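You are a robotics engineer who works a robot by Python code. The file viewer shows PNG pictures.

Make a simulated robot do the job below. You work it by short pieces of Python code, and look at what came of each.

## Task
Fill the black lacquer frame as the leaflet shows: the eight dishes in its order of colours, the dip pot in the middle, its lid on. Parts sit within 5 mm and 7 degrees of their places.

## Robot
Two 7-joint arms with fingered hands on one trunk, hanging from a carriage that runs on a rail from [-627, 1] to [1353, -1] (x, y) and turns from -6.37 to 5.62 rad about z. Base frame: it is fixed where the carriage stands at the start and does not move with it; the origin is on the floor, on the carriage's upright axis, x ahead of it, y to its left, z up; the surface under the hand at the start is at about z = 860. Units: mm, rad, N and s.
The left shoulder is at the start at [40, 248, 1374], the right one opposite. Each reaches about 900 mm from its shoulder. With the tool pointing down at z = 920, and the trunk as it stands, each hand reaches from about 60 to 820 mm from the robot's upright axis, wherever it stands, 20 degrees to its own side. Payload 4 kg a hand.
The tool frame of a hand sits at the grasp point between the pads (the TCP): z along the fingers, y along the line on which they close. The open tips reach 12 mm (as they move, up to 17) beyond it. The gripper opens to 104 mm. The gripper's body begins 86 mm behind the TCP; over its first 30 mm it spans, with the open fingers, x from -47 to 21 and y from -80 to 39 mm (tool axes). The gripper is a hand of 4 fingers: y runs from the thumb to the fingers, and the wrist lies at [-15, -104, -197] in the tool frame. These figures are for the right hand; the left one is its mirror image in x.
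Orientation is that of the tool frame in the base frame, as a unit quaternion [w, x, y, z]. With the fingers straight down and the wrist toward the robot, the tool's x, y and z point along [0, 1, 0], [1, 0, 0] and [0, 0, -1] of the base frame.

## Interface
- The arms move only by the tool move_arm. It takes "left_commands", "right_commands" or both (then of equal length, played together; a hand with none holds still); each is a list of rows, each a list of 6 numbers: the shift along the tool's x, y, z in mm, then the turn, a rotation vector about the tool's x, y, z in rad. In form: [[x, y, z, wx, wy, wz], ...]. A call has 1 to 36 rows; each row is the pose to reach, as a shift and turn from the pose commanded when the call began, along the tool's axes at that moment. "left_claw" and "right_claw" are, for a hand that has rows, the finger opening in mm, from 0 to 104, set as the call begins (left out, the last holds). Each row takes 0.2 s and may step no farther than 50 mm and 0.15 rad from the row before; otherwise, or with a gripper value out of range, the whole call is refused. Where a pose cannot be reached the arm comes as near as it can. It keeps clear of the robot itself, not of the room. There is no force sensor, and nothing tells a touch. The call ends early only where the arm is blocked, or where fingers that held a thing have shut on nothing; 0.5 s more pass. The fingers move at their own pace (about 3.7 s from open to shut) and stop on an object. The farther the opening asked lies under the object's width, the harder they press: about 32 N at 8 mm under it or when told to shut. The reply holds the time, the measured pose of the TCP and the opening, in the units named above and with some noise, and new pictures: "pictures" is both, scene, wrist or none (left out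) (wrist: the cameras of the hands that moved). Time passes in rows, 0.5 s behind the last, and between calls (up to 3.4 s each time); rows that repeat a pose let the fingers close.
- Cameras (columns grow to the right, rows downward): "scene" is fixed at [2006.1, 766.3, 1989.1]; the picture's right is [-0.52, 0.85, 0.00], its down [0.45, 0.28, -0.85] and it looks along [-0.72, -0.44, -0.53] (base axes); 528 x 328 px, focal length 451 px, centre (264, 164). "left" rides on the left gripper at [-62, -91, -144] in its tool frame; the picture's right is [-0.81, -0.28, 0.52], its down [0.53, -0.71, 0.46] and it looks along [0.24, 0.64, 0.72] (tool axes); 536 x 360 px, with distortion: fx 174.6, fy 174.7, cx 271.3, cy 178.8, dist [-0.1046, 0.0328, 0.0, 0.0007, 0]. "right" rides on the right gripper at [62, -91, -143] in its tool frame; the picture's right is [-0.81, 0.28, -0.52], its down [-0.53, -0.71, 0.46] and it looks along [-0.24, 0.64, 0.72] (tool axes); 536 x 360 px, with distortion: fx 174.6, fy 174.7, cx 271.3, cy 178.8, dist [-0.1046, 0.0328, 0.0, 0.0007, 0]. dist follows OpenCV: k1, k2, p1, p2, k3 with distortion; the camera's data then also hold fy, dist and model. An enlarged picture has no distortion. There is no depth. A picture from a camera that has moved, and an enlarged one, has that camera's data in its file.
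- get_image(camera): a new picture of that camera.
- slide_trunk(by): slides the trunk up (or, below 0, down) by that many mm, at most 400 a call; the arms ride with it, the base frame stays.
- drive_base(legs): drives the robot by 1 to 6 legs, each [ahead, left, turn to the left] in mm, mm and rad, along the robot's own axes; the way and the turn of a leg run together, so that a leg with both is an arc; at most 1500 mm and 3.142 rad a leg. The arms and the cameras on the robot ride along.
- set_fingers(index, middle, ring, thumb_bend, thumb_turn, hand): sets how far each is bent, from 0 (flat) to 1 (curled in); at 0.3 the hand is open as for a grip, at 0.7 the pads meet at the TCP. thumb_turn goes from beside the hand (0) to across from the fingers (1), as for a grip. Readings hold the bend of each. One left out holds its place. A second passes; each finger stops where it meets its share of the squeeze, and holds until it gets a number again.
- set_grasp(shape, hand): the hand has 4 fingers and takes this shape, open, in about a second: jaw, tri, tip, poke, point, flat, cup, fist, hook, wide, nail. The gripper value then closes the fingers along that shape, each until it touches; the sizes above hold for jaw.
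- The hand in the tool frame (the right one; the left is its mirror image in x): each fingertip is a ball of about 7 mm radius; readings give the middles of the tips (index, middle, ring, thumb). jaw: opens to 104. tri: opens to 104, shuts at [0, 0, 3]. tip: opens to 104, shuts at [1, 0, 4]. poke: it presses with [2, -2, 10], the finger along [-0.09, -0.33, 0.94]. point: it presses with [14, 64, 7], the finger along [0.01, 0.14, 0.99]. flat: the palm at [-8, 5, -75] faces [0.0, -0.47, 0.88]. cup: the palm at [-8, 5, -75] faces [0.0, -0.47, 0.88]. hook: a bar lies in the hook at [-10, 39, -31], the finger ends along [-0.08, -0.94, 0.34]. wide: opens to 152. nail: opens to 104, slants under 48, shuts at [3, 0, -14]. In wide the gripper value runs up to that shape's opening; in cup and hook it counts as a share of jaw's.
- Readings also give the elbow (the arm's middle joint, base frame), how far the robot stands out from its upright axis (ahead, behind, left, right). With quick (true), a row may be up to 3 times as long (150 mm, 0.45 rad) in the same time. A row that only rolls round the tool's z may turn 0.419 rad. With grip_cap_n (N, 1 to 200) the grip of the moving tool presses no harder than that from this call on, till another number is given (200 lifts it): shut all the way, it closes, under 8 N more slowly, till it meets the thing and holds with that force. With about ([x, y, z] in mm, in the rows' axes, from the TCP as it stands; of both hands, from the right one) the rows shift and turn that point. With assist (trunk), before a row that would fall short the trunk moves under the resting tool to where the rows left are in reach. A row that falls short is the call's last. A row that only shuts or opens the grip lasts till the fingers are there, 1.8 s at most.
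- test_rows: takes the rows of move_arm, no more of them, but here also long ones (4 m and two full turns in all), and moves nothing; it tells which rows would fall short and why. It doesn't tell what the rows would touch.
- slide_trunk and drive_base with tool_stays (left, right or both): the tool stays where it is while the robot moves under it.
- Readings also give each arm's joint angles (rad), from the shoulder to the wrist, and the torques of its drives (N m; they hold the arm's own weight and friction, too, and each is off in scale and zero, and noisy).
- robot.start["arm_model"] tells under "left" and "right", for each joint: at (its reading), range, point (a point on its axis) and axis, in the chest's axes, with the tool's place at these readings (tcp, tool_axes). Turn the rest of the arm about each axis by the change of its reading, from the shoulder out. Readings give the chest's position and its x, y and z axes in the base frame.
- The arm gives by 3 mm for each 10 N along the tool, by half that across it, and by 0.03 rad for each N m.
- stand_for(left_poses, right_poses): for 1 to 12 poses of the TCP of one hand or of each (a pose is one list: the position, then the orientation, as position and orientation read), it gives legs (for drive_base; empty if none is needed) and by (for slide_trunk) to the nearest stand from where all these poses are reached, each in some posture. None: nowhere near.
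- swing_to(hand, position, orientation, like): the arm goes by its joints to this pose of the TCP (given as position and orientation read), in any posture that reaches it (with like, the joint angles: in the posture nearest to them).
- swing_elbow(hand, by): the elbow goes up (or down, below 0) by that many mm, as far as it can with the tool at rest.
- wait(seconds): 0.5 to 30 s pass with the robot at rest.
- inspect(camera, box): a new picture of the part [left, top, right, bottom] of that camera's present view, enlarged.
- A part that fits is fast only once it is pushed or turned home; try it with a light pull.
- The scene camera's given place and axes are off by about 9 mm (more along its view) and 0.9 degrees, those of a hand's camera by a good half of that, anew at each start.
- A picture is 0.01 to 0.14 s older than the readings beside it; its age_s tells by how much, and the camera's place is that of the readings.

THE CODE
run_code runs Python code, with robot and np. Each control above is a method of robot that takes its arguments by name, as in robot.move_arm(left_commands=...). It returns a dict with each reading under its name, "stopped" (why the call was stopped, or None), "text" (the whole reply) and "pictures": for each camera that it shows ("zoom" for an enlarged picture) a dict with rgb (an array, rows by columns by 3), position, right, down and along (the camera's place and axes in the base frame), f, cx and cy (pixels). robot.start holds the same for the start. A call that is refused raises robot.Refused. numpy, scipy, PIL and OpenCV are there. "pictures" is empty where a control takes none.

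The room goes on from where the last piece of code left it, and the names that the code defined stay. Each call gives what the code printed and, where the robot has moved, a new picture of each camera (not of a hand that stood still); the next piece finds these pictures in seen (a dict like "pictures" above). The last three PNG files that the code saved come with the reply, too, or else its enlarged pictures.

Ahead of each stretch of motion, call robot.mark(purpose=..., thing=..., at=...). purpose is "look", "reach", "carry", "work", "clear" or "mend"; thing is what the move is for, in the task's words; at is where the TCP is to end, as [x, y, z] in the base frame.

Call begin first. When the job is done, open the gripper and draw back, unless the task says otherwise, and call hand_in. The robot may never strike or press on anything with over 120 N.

Request:
begin()

```text
The code runs in /workdir/runs/start0.
clock: 0.0
left_position: [451.2, 86.2, 1096.1]
left_orientation: [0.0, 0.707, 0.707, 0.0]
left_finger_gap: 103.7
left_shape: jaw
left_bend: [0.3, 0.3, 0.3, 0.3, 0.97]
left_fingertips: [[-5.6, 57.6, 3.7], [11.0, 58.8, 4.4], [28.6, 59.3, 0.5], [0.2, -58.9, 2.0]]
left_joint angles: [0.298, 0.23, -0.59, 2.244, -0.012, -1.831, 0.625]
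left_joint torques: [9.17, -1.58, 3.88, 5.58, -0.32, 0.47, 0.15]
left_elbow: [159.4, 307.0, 1073.7]
right_position: [511.8, -273.7, 1138.7]
right_orientation: [-0.001, 0.707, 0.707, 0.0]
right_finger_gap: 103.5
right_shape: jaw
right_bend: [0.3, 0.3, 0.3, 0.3, 0.97]
right_fingertips: [[5.8, 57.8, 2.8], [-11.6, 58.7, 3.5], [-27.7, 59.6, -0.1], [-0.2, -58.9, 2.4]]
right_joint angles: [0.309, 0.393, -0.058, 2.169, 0.356, -1.775, 0.269]
right_joint torques: [11.87, 4.32, 3.29, 6.31, -0.08, 0.71, 0.0]
right_elbow: [162.7, -369.5, 1096.8]
trunk travel left (down, up): [-576.0, 187.0]
robot x, y, heading: [-1.1, -1.8, 0.0]
stands out: [587.0, 94.0, 378.0, 440.0]
chest position: [-0.4, 0.7, 1373.5]
chest axes: [[1.0, 0.0, 0.0], [0.0, 1.0, 0.0], [0.0, 0.0, 1.0]]
at 0 s; pictures: scene, right, left
```

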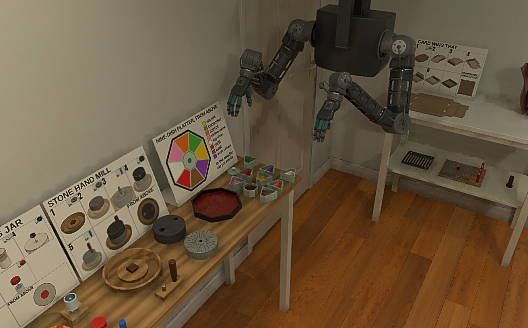

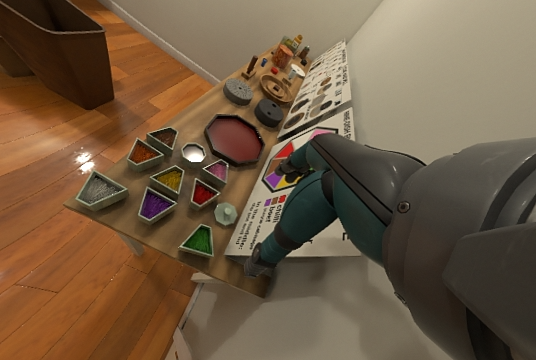

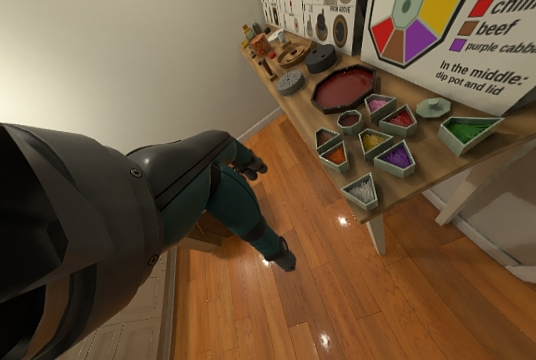

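```python
import pprint
print(robot.start.keys())
pprint.pprint(robot.start['arm_model'])
for k,v in robot.start['pictures'].items():
    print(k,{a:b for a,b in v.items() if a!='rgb'})
r=robot.inspect(camera='scene',box=[140,90,260,215])
r2=robot.inspect(camera='scene',box=[185,145,305,230])
print(r2['text'])
```

```text
dict_keys(['stopped', 'text', 'clock', 'left_position', 'left_orientation', 'left_finger_gap', 'left_shape', 'left_bend', 'left_fingertips', 'left_joint angles', 'left_joint torques', 'left_elbow', 'right_position', 'right_orientation', 'right_finger_gap', 'right_shape', 'right_bend', 'right_fingertips', 'right_joint angles', 'right_joint torques', 'right_elbow', 'trunk travel left (down, up)', 'robot x, y, heading', 'stands out', 'chest position', 'chest axes', 'pictures', 'arm_model'])
{'left': {'at': [0.29915,
                 0.22951,
                 -0.59062,
                 2.24397,
                 -0.01169,
                 -1.83102,
                 0.62535],
          'axis': [[0.0, -1.0, 0.0],
                   [0.9556, 0.0, 0.2947],
                   [-0.287, -0.2275, 0.9305],
                   [-0.4764, -0.8089, -0.3447],
                   [-0.4708, 0.5658, -0.677],
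                   [-0.4676, -0.8107, -0.3523],
                   [-0.6018, 0.0, 0.7987]],
          'point': [[40.0, 176.5, 0.0],
                    [40.0, 248.3, 0.0],
                    [67.9, 270.4, -90.6],
                    [158.7, 305.4, -298.1],
                    [234.5, 236.8, -242.0],
                    [347.0, 101.6, -80.1],
                    [380.1, 101.6, -124.1]],
          'range': [[-1.15192, 2.96706],
                    [-0.40143, 2.56563],
                    [-2.56563, 2.56563],
                    [0.03491, 2.51327],
                    [-2.86234, 2.86234],
                    [-2.00713, 2.00713],
                    [-3.00197, 3.00197]],
          'slides': [False, False, False, False, False, False, False],
          'tcp': [451.4, 86.6, -277.4],
          'tool_axes': [[0.0001, 1.0, 0.0],
                        [1.0, -0.0001, -0.0001],
                        [-0.0001, 0.0, -1.0]]},
 'right': {'at': [0.30945,
                  0.39305,
                  -0.05742,
                  2.16927,
                  0.35675,
                  -1.77413,
                  0.26826],
           'axis': [[0.0, -1.0, 0.0],
                    [-0.9525, 0.0, -0.3045],
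                    [0.2812, -0.383, -0.8799],
                    [-0.0618, -0.9222, 0.3817],
                    [0.6328, 0.2596, 0.7295],
                    [0.2117, -0.9642, 0.1595],
                    [0.6017, 0.0, -0.7988]],
           'point': [[40.0, -176.5, 0.0],
                     [40.0, -248.3, 0.0],
                     [67.4, -285.6, -85.6],
                     [160.7, -370.9, -276.8],
                     [255.6, -350.5, -212.2],
                     [406.9, -288.5, -37.8],
                     [440.0, -288.5, -81.7]],
           'range': [[-1.15192, 2.96706],
                     [-0.40143, 2.56563],
                     [-2.56563, 2.56563],
                     [0.03491, 2.51327],
                     [-2.86234, 2.86234],
                     [-2.00713, 2.00713],
                     [-3.00197, 3.00197]],
           'slides': [False, False, False, False, False, False, False],
           'tcp': [511.3, -273.5, -235.1],
           'tool_axes': [[0.0, 1.0, 0.0],
                         [1.0, 0.0, -0.0002],
                         [-0.0002, 0.0, -1.0]]}}
scene {'position': array([2006.1,  766.3, 1989.1]), 'right': array([-0.5247,  0.8513,  0.    ]), 'down': array([ 0.4513,  0.2782, -0.8479]), 'along': array([-0.7218, -0.4449, -0.5301]), 'f': 450.6, 'cx': 264.0, 'cy': 164.0, 'age_s': 0.028}
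right {'position': array([ 422.3, -211.6, 1280.5]), 'right': array([ 0.2747, -0.8104,  0.5174]), 'down': array([-0.7135, -0.5326, -0.4553]), 'along': array([ 0.6445, -0.2441, -0.7245]), 'f': 174.6, 'cx': 271.3, 'cy': 178.8, 'fy': 174.7, 'dist': array([-0.1046,  0.0328,  0.    ,  0.0007,  0.    ]), 'model': 'radial', 'age_s': 0.039}
left {'position': array([ 360.3,   23.8, 1238.8]), 'right': array([-0.2751, -0.8099, -0.518 ]), 'down': array([-0.7122,  0.5336, -0.4561]), 'along': array([ 0.6458,  0.2435, -0.7236]), 'f': 174.6, 'cx': 271.3, 'cy': 178.8, 'fy': 174.7, 'dist': array([-0.1046,  0.0328,  0.    ,  0.0007,  0.    ]), 'model': 'radial', 'age_s': 0.024}
3.86 times; it has an f, cx and cy of its own
at 0 s; pictures: 002_zoom.png, 003_zoom.png
```

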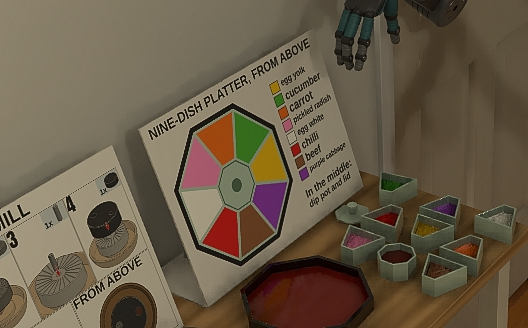

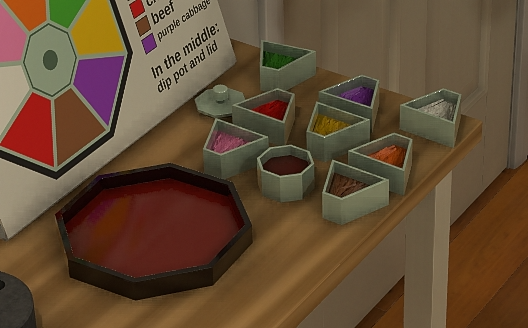

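```python
Z={}
def zoom(name,cam,box):
    r=robot.inspect(camera=cam,box=box)
    Z[name]=r['pictures']['zoom']
    return Z[name]
p=zoom('leaf','scene',[150,95,240,200])
print({a:b for a,b in p.items() if a!='rgb'},p['rgb'].shape)
p=zoom('r0','right',[60,100,290,270])
print({a:b for a,b in p.items() if a!='rgb'},p['rgb'].shape)
p=zoom('l0','left',[295,50,510,220])
print({a:b for a,b in p.items() if a!='rgb'},p['rgb'].shape)
```

```text
{'position': array([2006.1,  766.3, 1989.1]), 'right': array([-0.5247,  0.8513,  0.    ]), 'down': array([ 0.4513,  0.2782, -0.8479]), 'along': array([-0.7218, -0.4449, -0.5301]), 'f': 1407.5, 'cx': 479.5, 'cy': 215.5, 'age_s': 0.028} (328, 528, 3)
{'position': array([ 422.3, -211.6, 1280.5]), 'right': array([ 0.2747, -0.8104,  0.5174]), 'down': array([-0.7135, -0.5326, -0.4553]), 'along': array([ 0.6445, -0.2441, -0.7245]), 'f': 338.2, 'cx': 473.0, 'cy': 165.7, 'age_s': 0.039} (357, 536, 3)
{'position': array([ 360.3,   23.8, 1238.8]), 'right': array([-0.2751, -0.8099, -0.518 ]), 'down': array([-0.7122,  0.5336, -0.4561]), 'along': array([ 0.6458,  0.2435, -0.7236]), 'f': 339.1, 'cx': -3.9, 'cy': 271.5, 'age_s': 0.024} (357, 536, 3)
at 0 s; pictures: 004_zoom.png, 005_zoom.png, 006_zoom.png
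```

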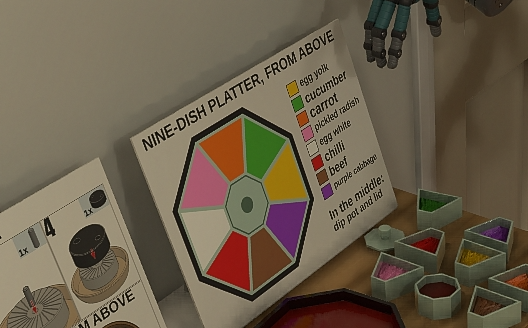

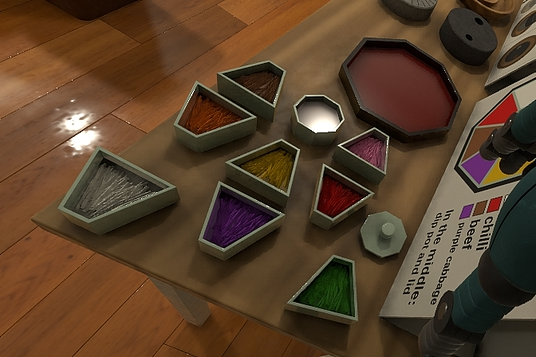

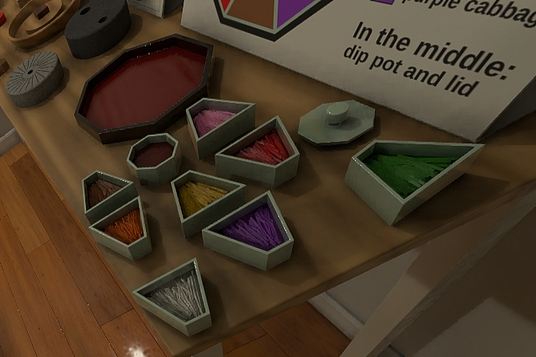

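```python
import cv2
from PIL import Image, ImageDraw
def proj(p,X):
    X=np.atleast_2d(np.array(X,float))-p['position']
    x=X@p['right']/(X@p['along']); y=X@p['down']/(X@p['along'])
    if 'dist' in p:
        k1,k2,p1,p2,k3=p['dist']; r2=x*x+y*y
        s=1+k1*r2+k2*r2*r2+k3*r2**3
        x,y=x*s+2*p1*x*y+p2*(r2+2*x*x), y*s+p1*(r2+2*y*y)+2*p2*x*y
    return np.stack([p['f']*x+p['cx'],p.get('fy',p['f'])*y+p['cy']],-1)
def ray(p,uv):
    uv=np.atleast_2d(np.array(uv,float))
    if 'dist' in p:
        K=np.array([[p['f'],0,p['cx']],[0,p['fy'],p['cy']],[0,0,1]])
        n=cv2.undistortPointsIter(uv.reshape(-1,1,2),K,np.array(p['dist']),None,None,(3,100,1e-9)).reshape(-1,2)
    else:
        n=(uv-[p['cx'],p['cy']])/p['f']
    d=n[:,:1]*p['right']+n[:,1:]*p['down']+p['along']
    return d/np.linalg.norm(d,axis=1,keepdims=True)
def onz(p,uv,z):
    d=ray(p,uv); t=(z-p['position'][2])/d[:,2]
    return p['position']+d*t[:,None]
def tri(obs):
    A=np.zeros((3,3));b=np.zeros(3)
    for p,uv in obs:
        d=ray(p,uv)[0];M=np.eye(3)-np.outer(d,d);A+=M;b+=M@p['position']
    X=np.linalg.solve(A,b)
    return X,[np.round(proj(p,X)[0]-uv,1) for p,uv in obs]
def mosaic(cam,box,tile=None,scale=6.0):
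    base={'scene':450.6,'left':174.6,'right':174.6}[cam]
    tw,th=tile or ((84,52) if cam=='scene' else (72,48))
    l,t,r_,b=box
    nx=int(np.ceil((r_-l)/(tw*0.9)));ny=int(np.ceil((b-t)/(th*0.9)))
    xs=np.linspace(l,max(l,r_-tw),nx);ys=np.linspace(t,max(t,b-th),ny)
    tiles=[]
    for y in ys:
        for x in xs:
            tiles.append(robot.inspect(camera=cam,box=[int(x),int(y),int(x+tw),int(y+th)])['pictures']['zoom'])
    F=base*scale
    ext=np.array([[(-q['cx'])/q['f'],(-q['cy'])/q['f'],(q['rgb'].shape[1]-1-q['cx'])/q['f'],(q['rgb'].shape[0]-1-q['cy'])/q['f']] for q in tiles])
    x0,y0=ext[:,0].min(),ext[:,1].min();x1,y1=ext[:,2].max(),ext[:,3].max()
    W=int((x1-x0)*F);H=int((y1-y0)*F);cx=-x0*F;cy=-y0*F
    acc=np.zeros((H,W,3),np.float32);ws=np.zeros((H,W),np.float32)
    for q in tiles:
        s=F/q['f'];M=np.array([[s,0,cx-s*q['cx']],[0,s,cy-s*q['cy']]])
        h,w=q['rgb'].shape[:2]
        wt=np.minimum.outer(np.minimum(np.arange(h),np.arange(h)[::-1]),np.minimum(np.arange(w),np.arange(w)[::-1])).astype(np.float32)
        wt=np.clip(wt-1,0,30)
        wi=cv2.warpAffine(wt,M,(W,H));acc+=cv2.warpAffine(q['rgb'].astype(np.float32),M,(W,H),flags=cv2.INTER_CUBIC)*wi[...,None];ws+=wi
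    out={k:tiles[0][k] for k in ('position','right','down','along')}
    for k in ('position','right','down','along'): out[k]=np.mean([q[k] for q in tiles],0)
    out.update(f=F,cx=cx,cy=cy,rgb=np.clip(acc/np.maximum(ws,1e-6)[...,None],0,255).astype(np.uint8))
    return out
def save(img,name,g=0.75):
    im=(255*(np.asarray(img)/255.)**g).astype(np.uint8)
    Image.fromarray(im).save(name)
import time
t=time.time()
MS=mosaic('scene',[185,148,303,228]);print(time.time()-t)
MR=mosaic('right',[68,105,272,265]);print(time.time()-t)
ML=mosaic('left',[305,60,505,215]);print(time.time()-t)
for n,m in (('ms',MS),('mr',MR),('ml',ML)):
    save(m['rgb'],n+'.png');print(m['rgb'].shape,m['position'],m['cx'],m['cy'])
```

```text
1.3204679489135742
7.900130271911621
15.102234363555908
(480, 707, 3) [2006.1  766.3 1989.1] 474.0344455036543 96.5060057197331
(1057, 1343, 3) [ 422.3 -211.6 1280.5] 1333.9881985916745 489.51965143162016
(1021, 1320, 3) [ 360.3   23.8 1238.8] -194.47468085106382 776.2100410372828
at 0 s; pictures: ms.png, mr.png, ml.png
```

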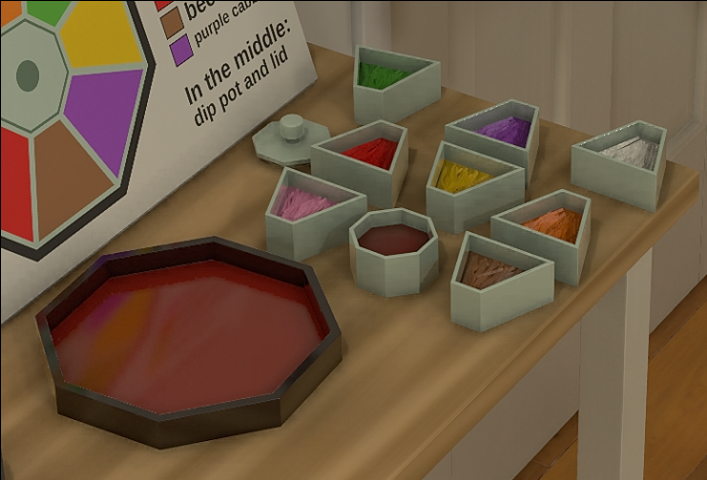

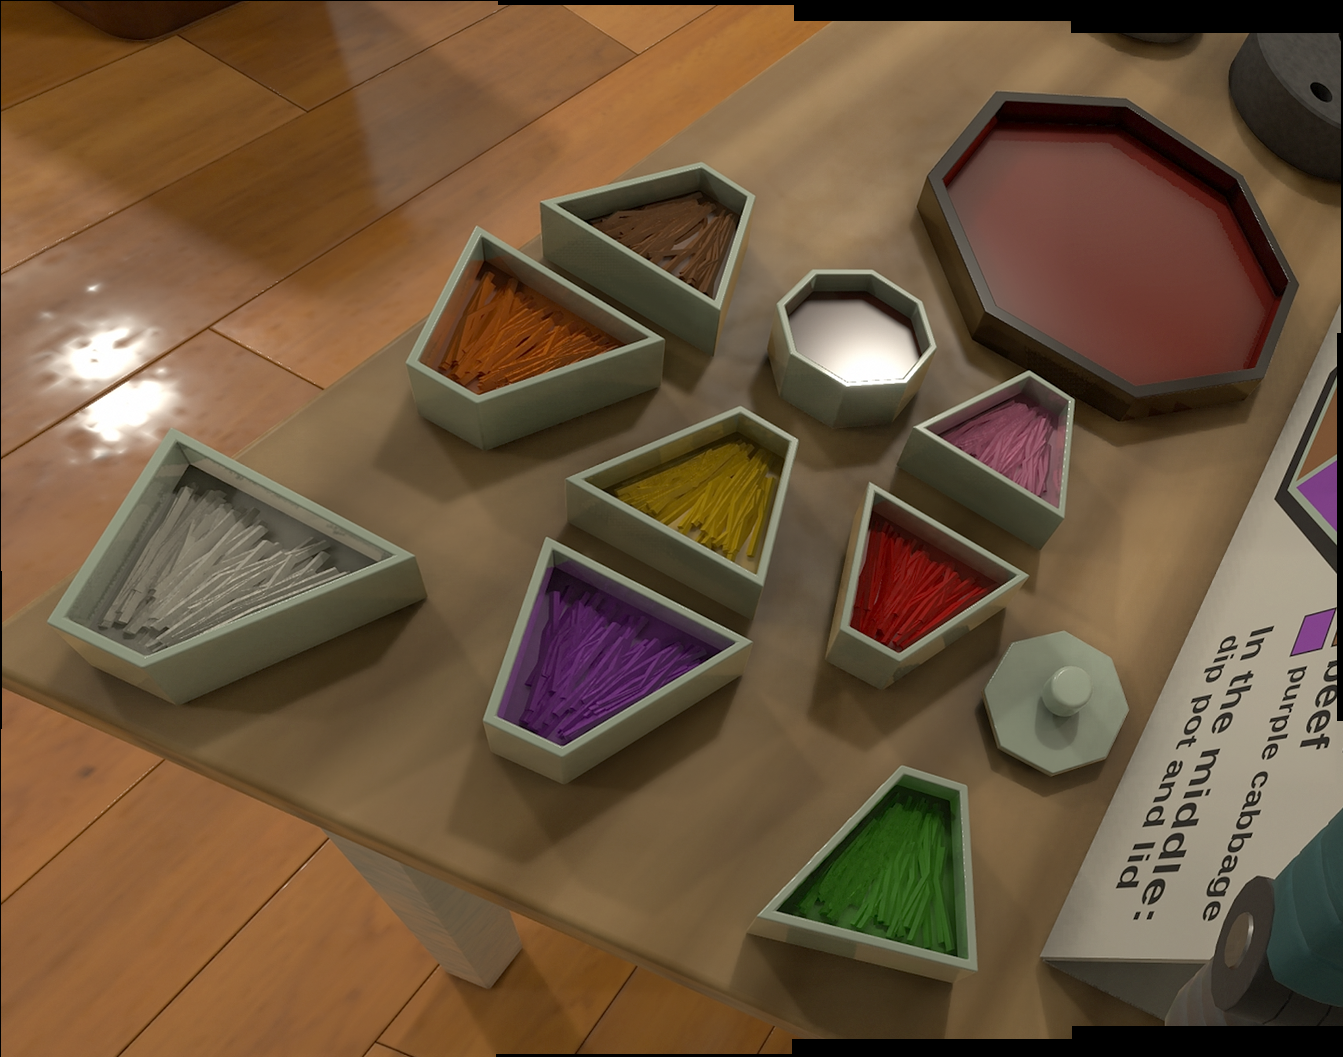

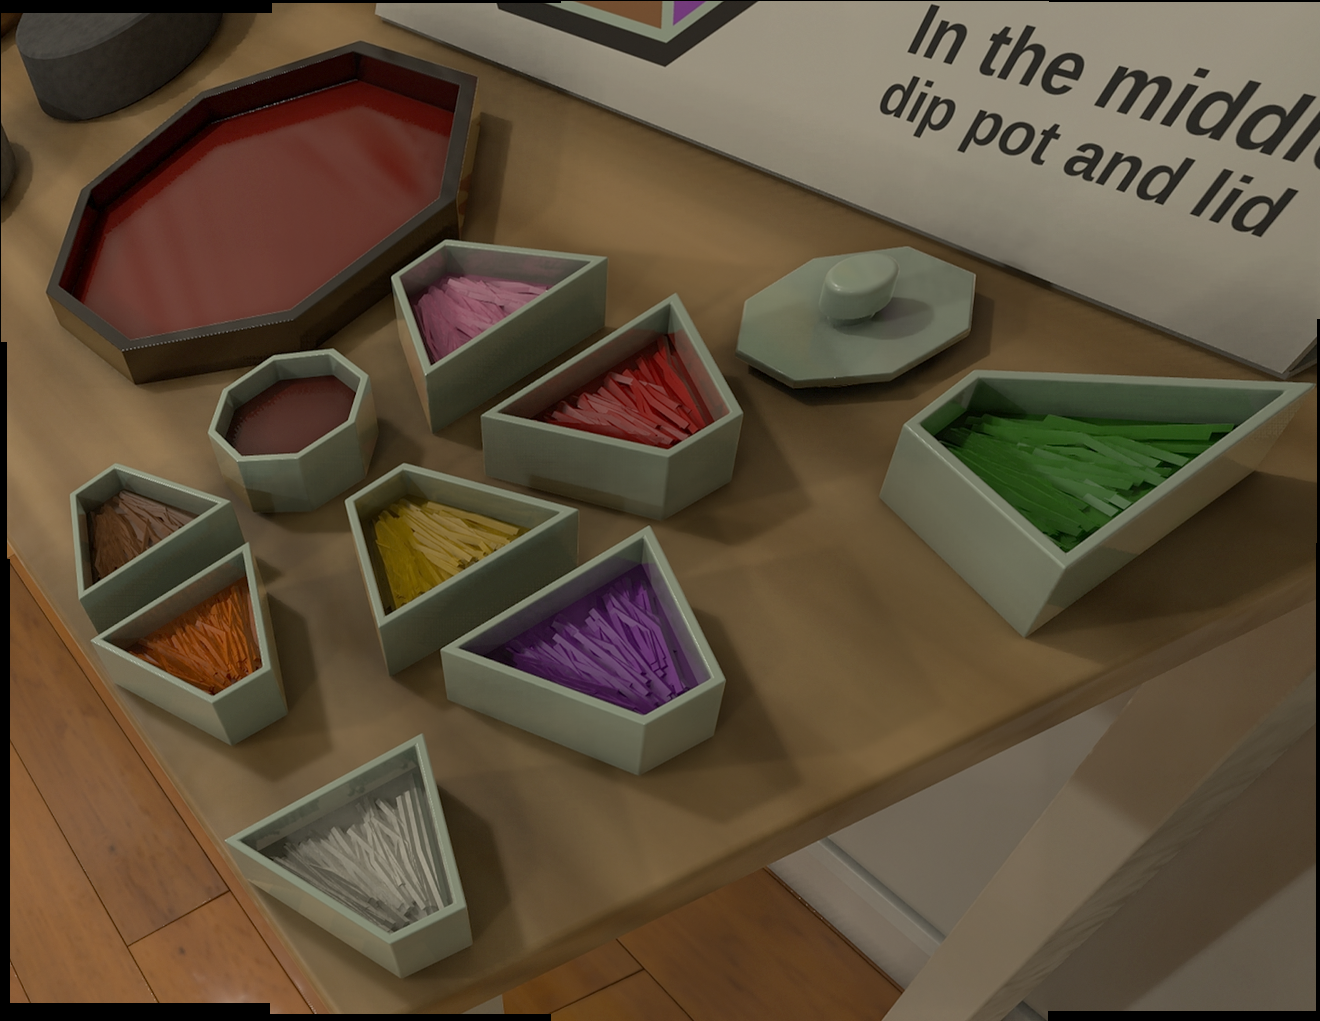

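```python
from scipy.optimize import least_squares
from scipy.spatial.transform import Rotation as Rot
np.set_printoptions(suppress=True,precision=3,linewidth=160)
N_=None
OB={'R':{
'white':[(174,430),(416,558),(142,672),(48,621),N_,(426,596),(178,704),N_],
'orange':[(477,227),(664,340),(477,403),(407,361),N_,(662,385),(486,449),(414,408)],
'purple':[(548,538),(752,642),(562,757),(484,719),N_,(743,672),(564,784),(490,748)],
'red':[(870,483),(1027,577),(894,662),(837,627),N_,N_,(881,689),(827,657)],
'brown':[(720,311),(541,203),(702,163),(755,195),(713,355),(544,254),N_,N_],
'yellow':[(762,586),(567,479),(741,407),(798,440),(754,619),(568,521),N_,N_],
'pink':[(1063,519),(913,428),(1029,371),(1075,400),(1038,550),(897,464),N_,N_],
'green':[(977,970),(757,915),(902,766),(967,785),(956,982),(747,931),N_,N_]},
'L':{
'white':[(226,840),(422,734),(467,904),(391,945),N_,N_,(472,944),(402,978)],
'orange':[(92,640),(248,543),(276,672),(214,703),N_,N_,(287,713),(232,744)],
'purple':[(442,650),(648,526),(725,680),(644,722),(447,700),N_,(714,735),(639,775)],
'red':[(482,416),(675,293),(742,413),(669,455),(485,476),N_,(731,480),(661,519)],
'brown':[(231,501),(80,597),(70,494),(115,464),N_,N_,N_,N_],
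'yellow':[(578,511),(383,625),(346,500),(404,463),N_,(391,675),N_,N_],
'pink':[(607,257),(427,373),(391,276),(445,239),(604,325),(435,433),N_,N_],
'green':[(1315,383),(1064,566),(904,425),(976,370),N_,(1026,636),(880,496),N_]},
'S':{
'white':[(657,172),(571,148),(639,120),(666,128),(654,212),(571,187),N_,N_],
'orange':[(579,249),(491,220),(563,189),(591,198),(578,286),N_,N_,N_],
'purple':[(528,150),(445,126),(513,99),(539,107),N_,N_,N_,N_],
'red':[(393,172),(311,147),(381,120),(408,127),N_,N_,N_,N_],
'brown':[(467,231),(554,262),(481,292),(451,281),N_,(553,301),(481,331),(452,321)],
'yellow':[(442,141),(524,168),(454,195),(426,186),N_,N_,(454,234),N_],
'pink':[(285,167),(367,196),(293,224),(265,214),N_,N_,(296,261),N_],
'green':[(357,45),(440,63),(382,91),(353,85),N_,(440,99),N_,N_]}}
OCT={'R':{'frame':([(997,92),(1127,99),(1241,175),(1299,284),(1262,378),(1132,397),(985,310),(927,178)],[(1120,420),(973,341),(917,210),(1243,402)]),
'pot':([(817,270),(873,270),(921,301),(936,345),(906,381),(846,386),(794,353),(777,305)],[(835,428),(889,424),(785,398),(769,350)]),
'lid':([(1064,630),(1111,658),(1129,709),(1106,758),(1053,773),(1001,744),(984,694),(1011,645)],[])},
'L':{'frame':([(361,41),(477,76),(457,203),(298,318),(122,349),(47,291),(82,189),(204,95)],[(136,384)]),
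'pot':([(332,349),(366,374),(361,415),(302,456),(238,459),(209,432),(224,389),(278,353)],[(311,511),(252,511)]),
'lid':([(907,247),(975,274),(971,328),(892,374),(793,380),(738,348),(747,297),(819,256)],[])},
'S':{'frame':([(216,236),(312,265),(340,331),(280,398),(158,419),(54,388),(36,317),(102,254)],[(160,448),(279,427),(58,415),(342,357)]),
'pot':([(401,208),(429,218),(437,238),(419,255),(384,258),(356,248),(349,228),(368,212)],[(386,296),(418,293)])}}
CAM={'R':MR,'L':ML,'S':MS}
names=list(OB['R'])
init={}
for n in names:
    P=np.array([tri([(CAM[c],OB[c][n][i]) for c in 'RL'])[0] for i in range(4)])
    w=(P[0]+P[1])/2;nn=(P[2]+P[3])/2
    init[n]=[*((w+nn)/2)[:2],np.arctan2(*(w-nn)[1::-1])]
    print(n,np.array(init[n]),P[:,2],np.linalg.norm(P[0]-P[1]),np.linalg.norm(P[2]-P[3]),np.linalg.norm(w-nn))
for n,z in (('frame',888),('pot',900),('lid',868)):
    for c in 'RL':
        P=onz(CAM[c],OCT[c][n][0],z);m=P.mean(0);d=P-m
        print(n,c,m,np.linalg.norm(d,axis=1).mean(),np.degrees(np.angle(np.exp(8j*np.arctan2(d[:,1],d[:,0])).mean())/8))
```

```text
white [513.649 -30.508  -0.023] [878.622 877.887 879.667 878.425] 72.45001860935923 25.283015631334994 58.90357773521915
orange [625.006 -32.868  -0.017] [880.268 878.853 879.249 880.173] 71.93336105572158 24.368426536826483 58.9149792480454
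purple [ 537.83  -127.522    0.01 ] [878.25  878.203 878.662 879.581] 72.43890152630163 24.303920575074127 58.66184773628652
red [ 615.192 -196.925   -0.027] [877.987 878.584 880.57  881.1  ] 72.38924222780328 23.85363684524488 59.94013084496198
brown [707.158 -39.595  -3.135] [879.712 881.444 880.201 879.89 ] 71.93827208842758 23.584999111785308 58.97658295368876
yellow [ 616.189 -118.389    3.141] [878.209 880.838 878.93  879.36 ] 71.7999785408307 23.90013284581036 58.87706451315749
pink [ 707.333 -198.237    3.134] [878.539 880.25  878.786 878.429] 72.76778802122969 24.548737257132117 59.693063762311404
green [ 526.373 -247.512   -2.975] [877.841 879.083 877.518 877.947] 73.45272250069236 24.21125071033858 58.700251797984706
frame R [ 841.978 -187.908  888.   ] 101.83747735200618 -18.45033782587807
frame L [ 833.38  -176.429  888.   ] 99.81014602996474 -19.064588809692502
pot R [ 693.282 -123.411  900.   ] 30.018577717629306 -22.368612918873115
pot L [ 687.992 -111.404  900.   ] 29.959368972371735 -22.15477588456125
lid R [ 608.074 -271.513  868.   ] 30.507486938788166 -22.172923540677846
lid L [ 605.166 -262.273  868.   ] 30.457882525586154 21.025245039873244
at 0 s; pictures: none, as the robot has not moved
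```

```python
def qR(q): return Rot.from_quat([q[1],q[2],q[3],q[0]]).as_matrix()
def Rq(R):
    q=Rot.from_matrix(R).as_quat();return [q[3],q[0],q[1],q[2]]
def Rz(a): return Rot.from_rotvec([0,0,a]).as_matrix()
def corr(p,e):
    # e: offset (3, camera axes) and rotation (3, camera axes)
    A=np.stack([p['right'],p['down'],p['along']],1)
    U,_,Vt=np.linalg.svd(A);A=U@Vt
    B=A@Rot.from_rotvec(e[3:6]).as_matrix()
    q=dict(p);q.update(position=p['position']+A@e[:3],right=B[:,0],down=B[:,1],along=B[:,2]);return q
def dishpts(pose,dim,zt):
    W,Nw,L,H=dim
    loc=np.array([[L/2,W/2],[L/2,-W/2],[-L/2,-Nw/2],[-L/2,Nw/2]])
    xy=loc@Rz(pose[2])[:2,:2].T+pose[:2]
    return np.vstack([np.c_[xy,np.full(4,zt+H)],np.c_[xy,np.full(4,zt)]])
def octpts(x,y,a,r,z):
    t=a+np.arange(8)*np.pi/4
    return np.c_[x+r*np.cos(t),y+r*np.sin(t),np.full(8,z)]
def unpack(x):
    d={'R':x[0:6],'L':x[6:12],'S':x[12:18],'zt':x[18],'dim':x[19:23]}
    for i,n in enumerate(names): d[n]=x[23+3*i:26+3*i]
    for i,n in enumerate(('frame','pot','lid')): d[n]=x[47+5*i:52+5*i]
    return d
x0=np.r_[np.zeros(18),846,[72,24,59,33],np.concatenate([init[n] for n in names]),[858,-187,-.33,105,25],[707,-119,-.39,31.5,33],[613,-273,-.39,31.5,8]]
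def res(x):
    d=unpack(x);r=[]
    for c in 'RLS':
        p=corr(CAM[c],d[c])
        for n in names:
            uv=proj(p,dishpts(d[n],d['dim'],d['zt']))
            for i,o in enumerate(OB[c][n]):
                if o: r+=list((uv[i]-o)/(1.2 if i<4 else 2))
        for n,(top,bot) in OCT[c].items():
            q=d[n]
            for pts,z in ((top,d['zt']+q[4]),(bot,d['zt'])):
                uv=proj(p,octpts(*q[:4],z))
                for o in pts:
                    k=np.argmin(np.linalg.norm(uv-o,axis=1));r+=list((uv[k]-o)/1.5)
        s=(6,6,9,.009,.009,.009) if c=='S' else (3,3,3,.005,.005,.005)
        r+=list(d[c]/s)
    return np.array(r)
sol=least_squares(res,x0,loss='soft_l1',f_scale=2,x_scale='jac')
D=unpack(sol.x);sd=unpack(np.sqrt(np.diag(np.linalg.inv(sol.jac.T@sol.jac))))
for k in D: print(k,D[k],sd[k])
print(np.sqrt(np.mean(sol.fun**2)))
```

```text
R [ 0.802 -1.953 -0.306 -0.003 -0.004  0.001] [2.26  2.334 2.18  0.002 0.002 0.003]
L [ 0.48   1.452 -1.927  0.002 -0.001 -0.005] [2.225 2.295 2.199 0.002 0.002 0.002]
S [-3.322 10.442  4.266  0.001 -0.005  0.003] [4.978 4.67  8.936 0.002 0.002 0.002]
zt 849.7110083267748 3.1259342205212097
dim [71.928 24.088 58.157 33.363] [0.379 0.176 0.305 0.291]
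white [511.944 -30.575  -0.025] [2.221 2.187 0.004]
orange [623.21  -32.74   -0.019] [2.325 2.216 0.005]
purple [ 536.003 -126.907    0.011] [2.25  2.208 0.004]
red [ 613.319 -196.173   -0.008] [2.366 2.318 0.005]
brown [705.02  -39.414  -3.143] [2.486 2.26  0.005]
yellow [ 614.147 -117.895    3.137] [2.327 2.224 0.005]
pink [ 704.3   -197.036    3.137] [2.537 2.363 0.005]
green [ 524.597 -245.857   -2.972] [2.317 2.395 0.004]
frame [ 856.675 -186.353   -0.324  105.255   23.455] [2.932 2.476 0.003 0.534 0.406]
pot [ 704.91  -118.451   -0.392   31.505   33.807] [2.497 2.274 0.006 0.22  0.375]
lid [ 612.113 -271.508   -0.403   31.287    9.054] [2.447 2.485 0.006 0.217 0.633]
0.916088685533973
at 0 s; pictures: none, as the robot has not moved
```

```python
def ortho(p,xr,yr,z,s=4):
    # picture: up = +x, right = -y
    xs=np.arange(xr[1],xr[0],-1/s);ys=np.arange(yr[1],yr[0],-1/s)
    X,Y=np.meshgrid(xs,ys,indexing='ij')
    uv=proj(p,np.c_[X.ravel(),Y.ravel(),np.full(X.size,z)]).astype(np.float32)
    return cv2.remap(np.ascontiguousarray(p['rgb']),uv[:,0].reshape(X.shape),uv[:,1].reshape(X.shape),cv2.INTER_CUBIC)
def opx(P,xr,yr,s=4): 
    P=np.atleast_2d(P);return np.c_[(yr[1]-P[:,1])*s,(xr[1]-P[:,0])*s]
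def poly(im,uv,col=(0,255,255),closed=True):
    cv2.polylines(im,[np.round(np.array(uv)*16).astype(np.int32)],closed,col,1,cv2.LINE_AA,4)
CR,CL,CS=[corr(CAM[c],D[c]) for c in 'RLS']
xr=(745,970);yr=(-300,-75)
ims=[]
for p in (CR,CS):
    im=ortho(p,xr,yr,D['zt']+D['frame'][4],4)
    im=(255*(im/255.)**.55).astype(np.uint8)
    for P in (octpts(*D['frame'][:4],0),octpts(*D['frame'][:3],90/np.cos(np.pi/8),0)):
        for u in opx(P,xr,yr): cv2.circle(im,tuple(np.round(u).astype(int).tolist()),2,(0,255,255),-1)
    ims.append(im)
save(np.hstack(ims),'a.png',1)
xr=(450,1100);yr=(-420,40)
im=ortho(CR,xr,yr,D['zt']+D['dim'][3],2)
for n in names: poly(im,opx(dishpts(D[n],D['dim'],0)[:4],xr,yr,2))
im2=ortho(CR,xr,yr,D['zt'],2)
save(np.hstack([im,im2]),'b.png')
```

```text
at 0 s; pictures: a.png, b.png
```

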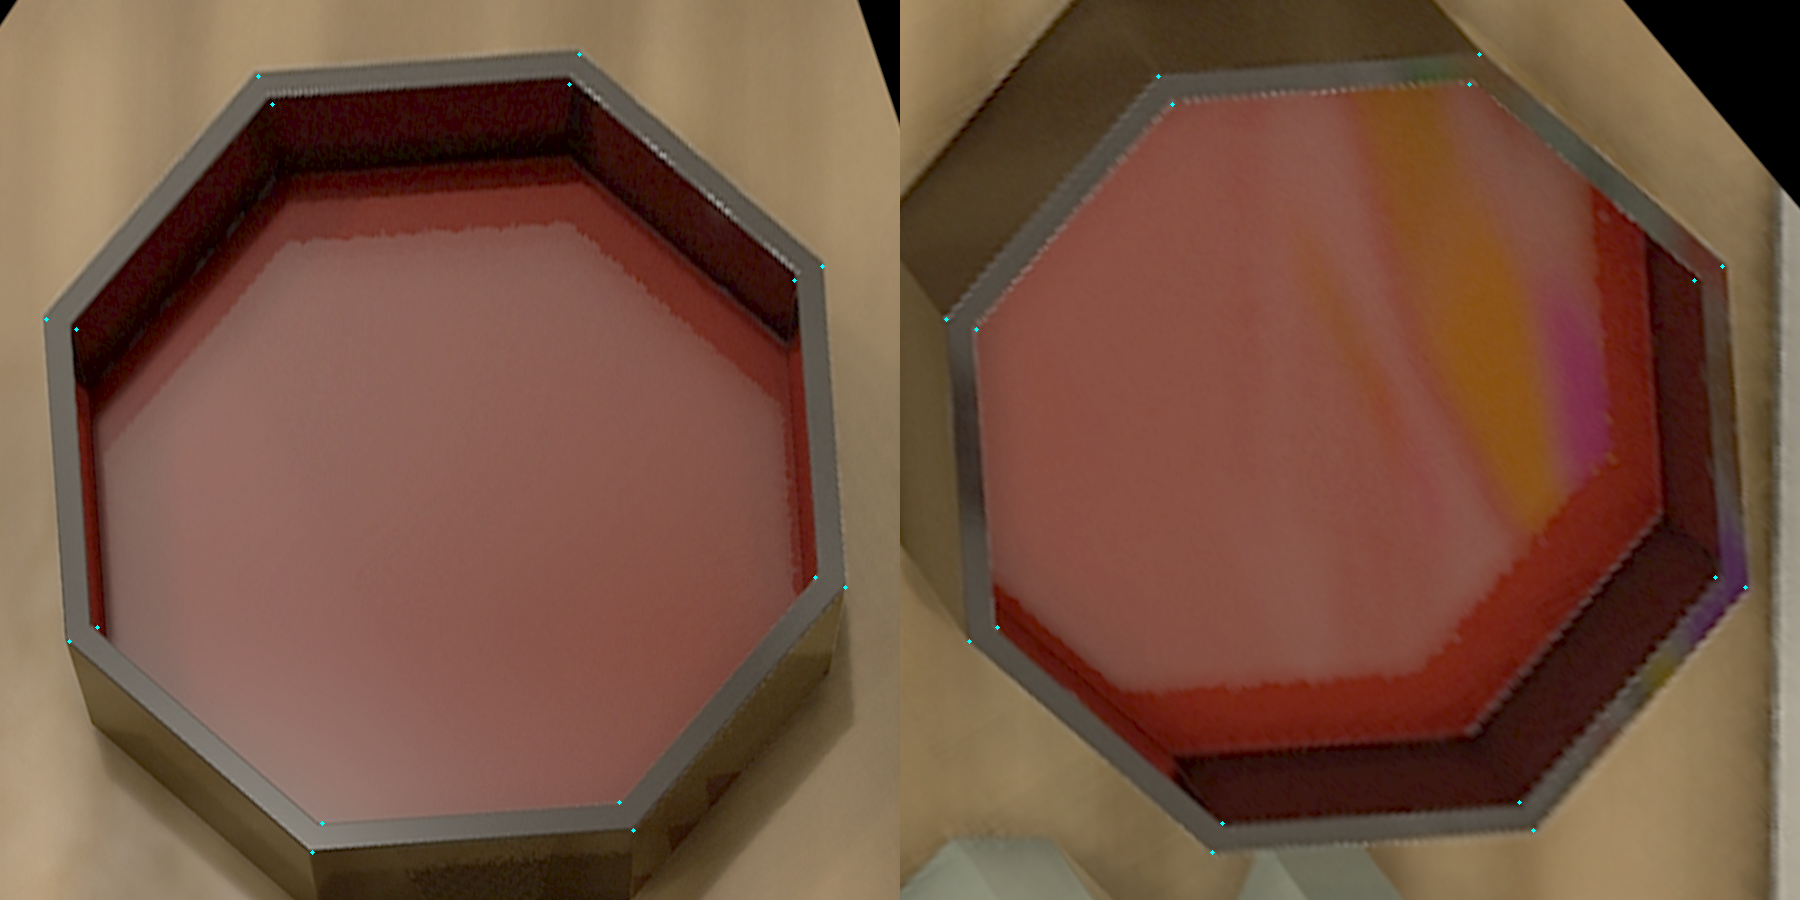

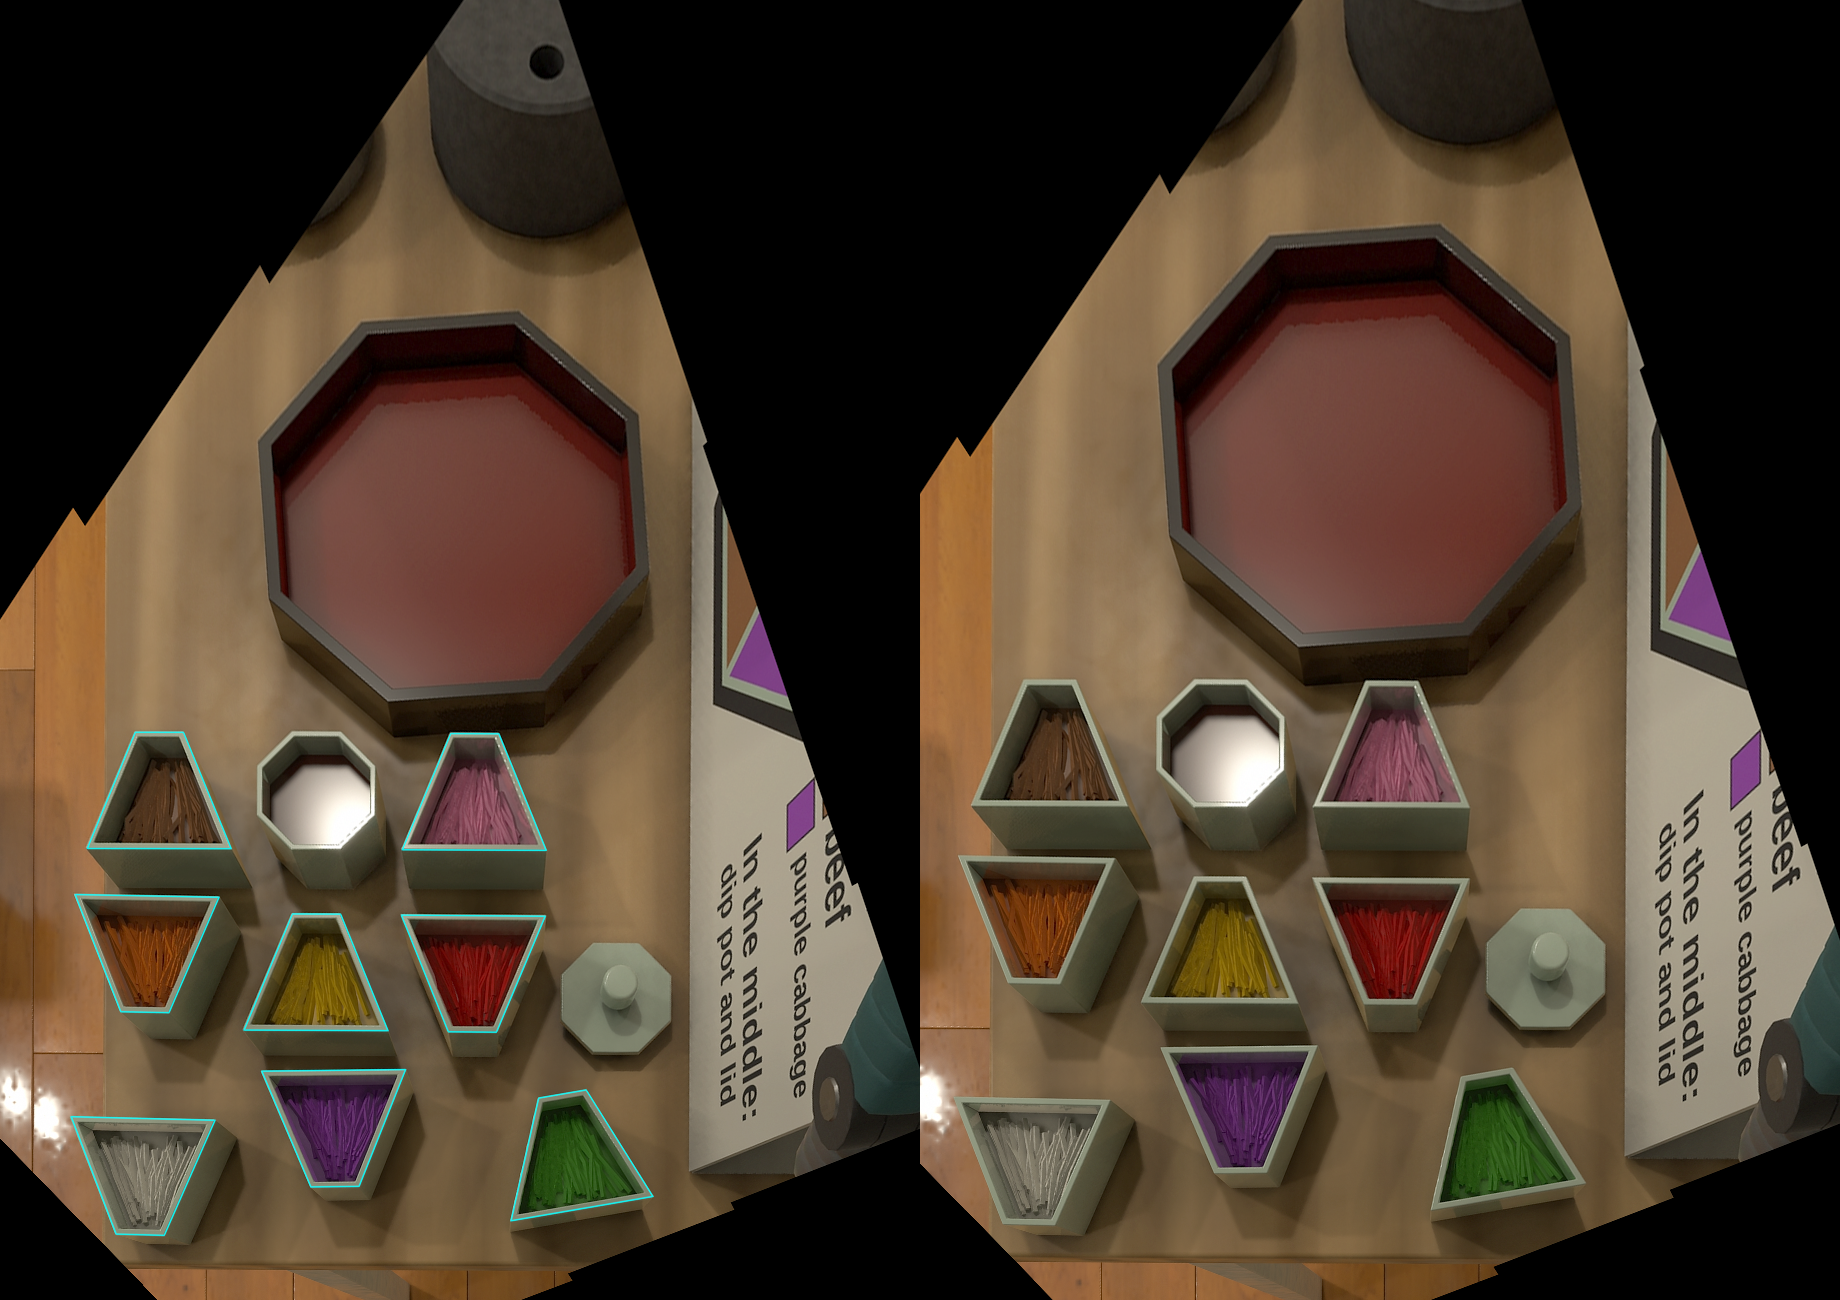

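```python
MS2=mosaic('scene',[130,0,430,230],scale=5.0)
save(MS2['rgb'],'a.png')
MR2=mosaic('right',[200,30,380,330],tile=(108,72),scale=3.5)
save(MR2['rgb'],'b.png')
print(MS2['rgb'].shape,MR2['rgb'].shape)
```

```text
(1149, 1499, 3) (1139, 708, 3)
at 0 s; pictures: a.png, b.png
```

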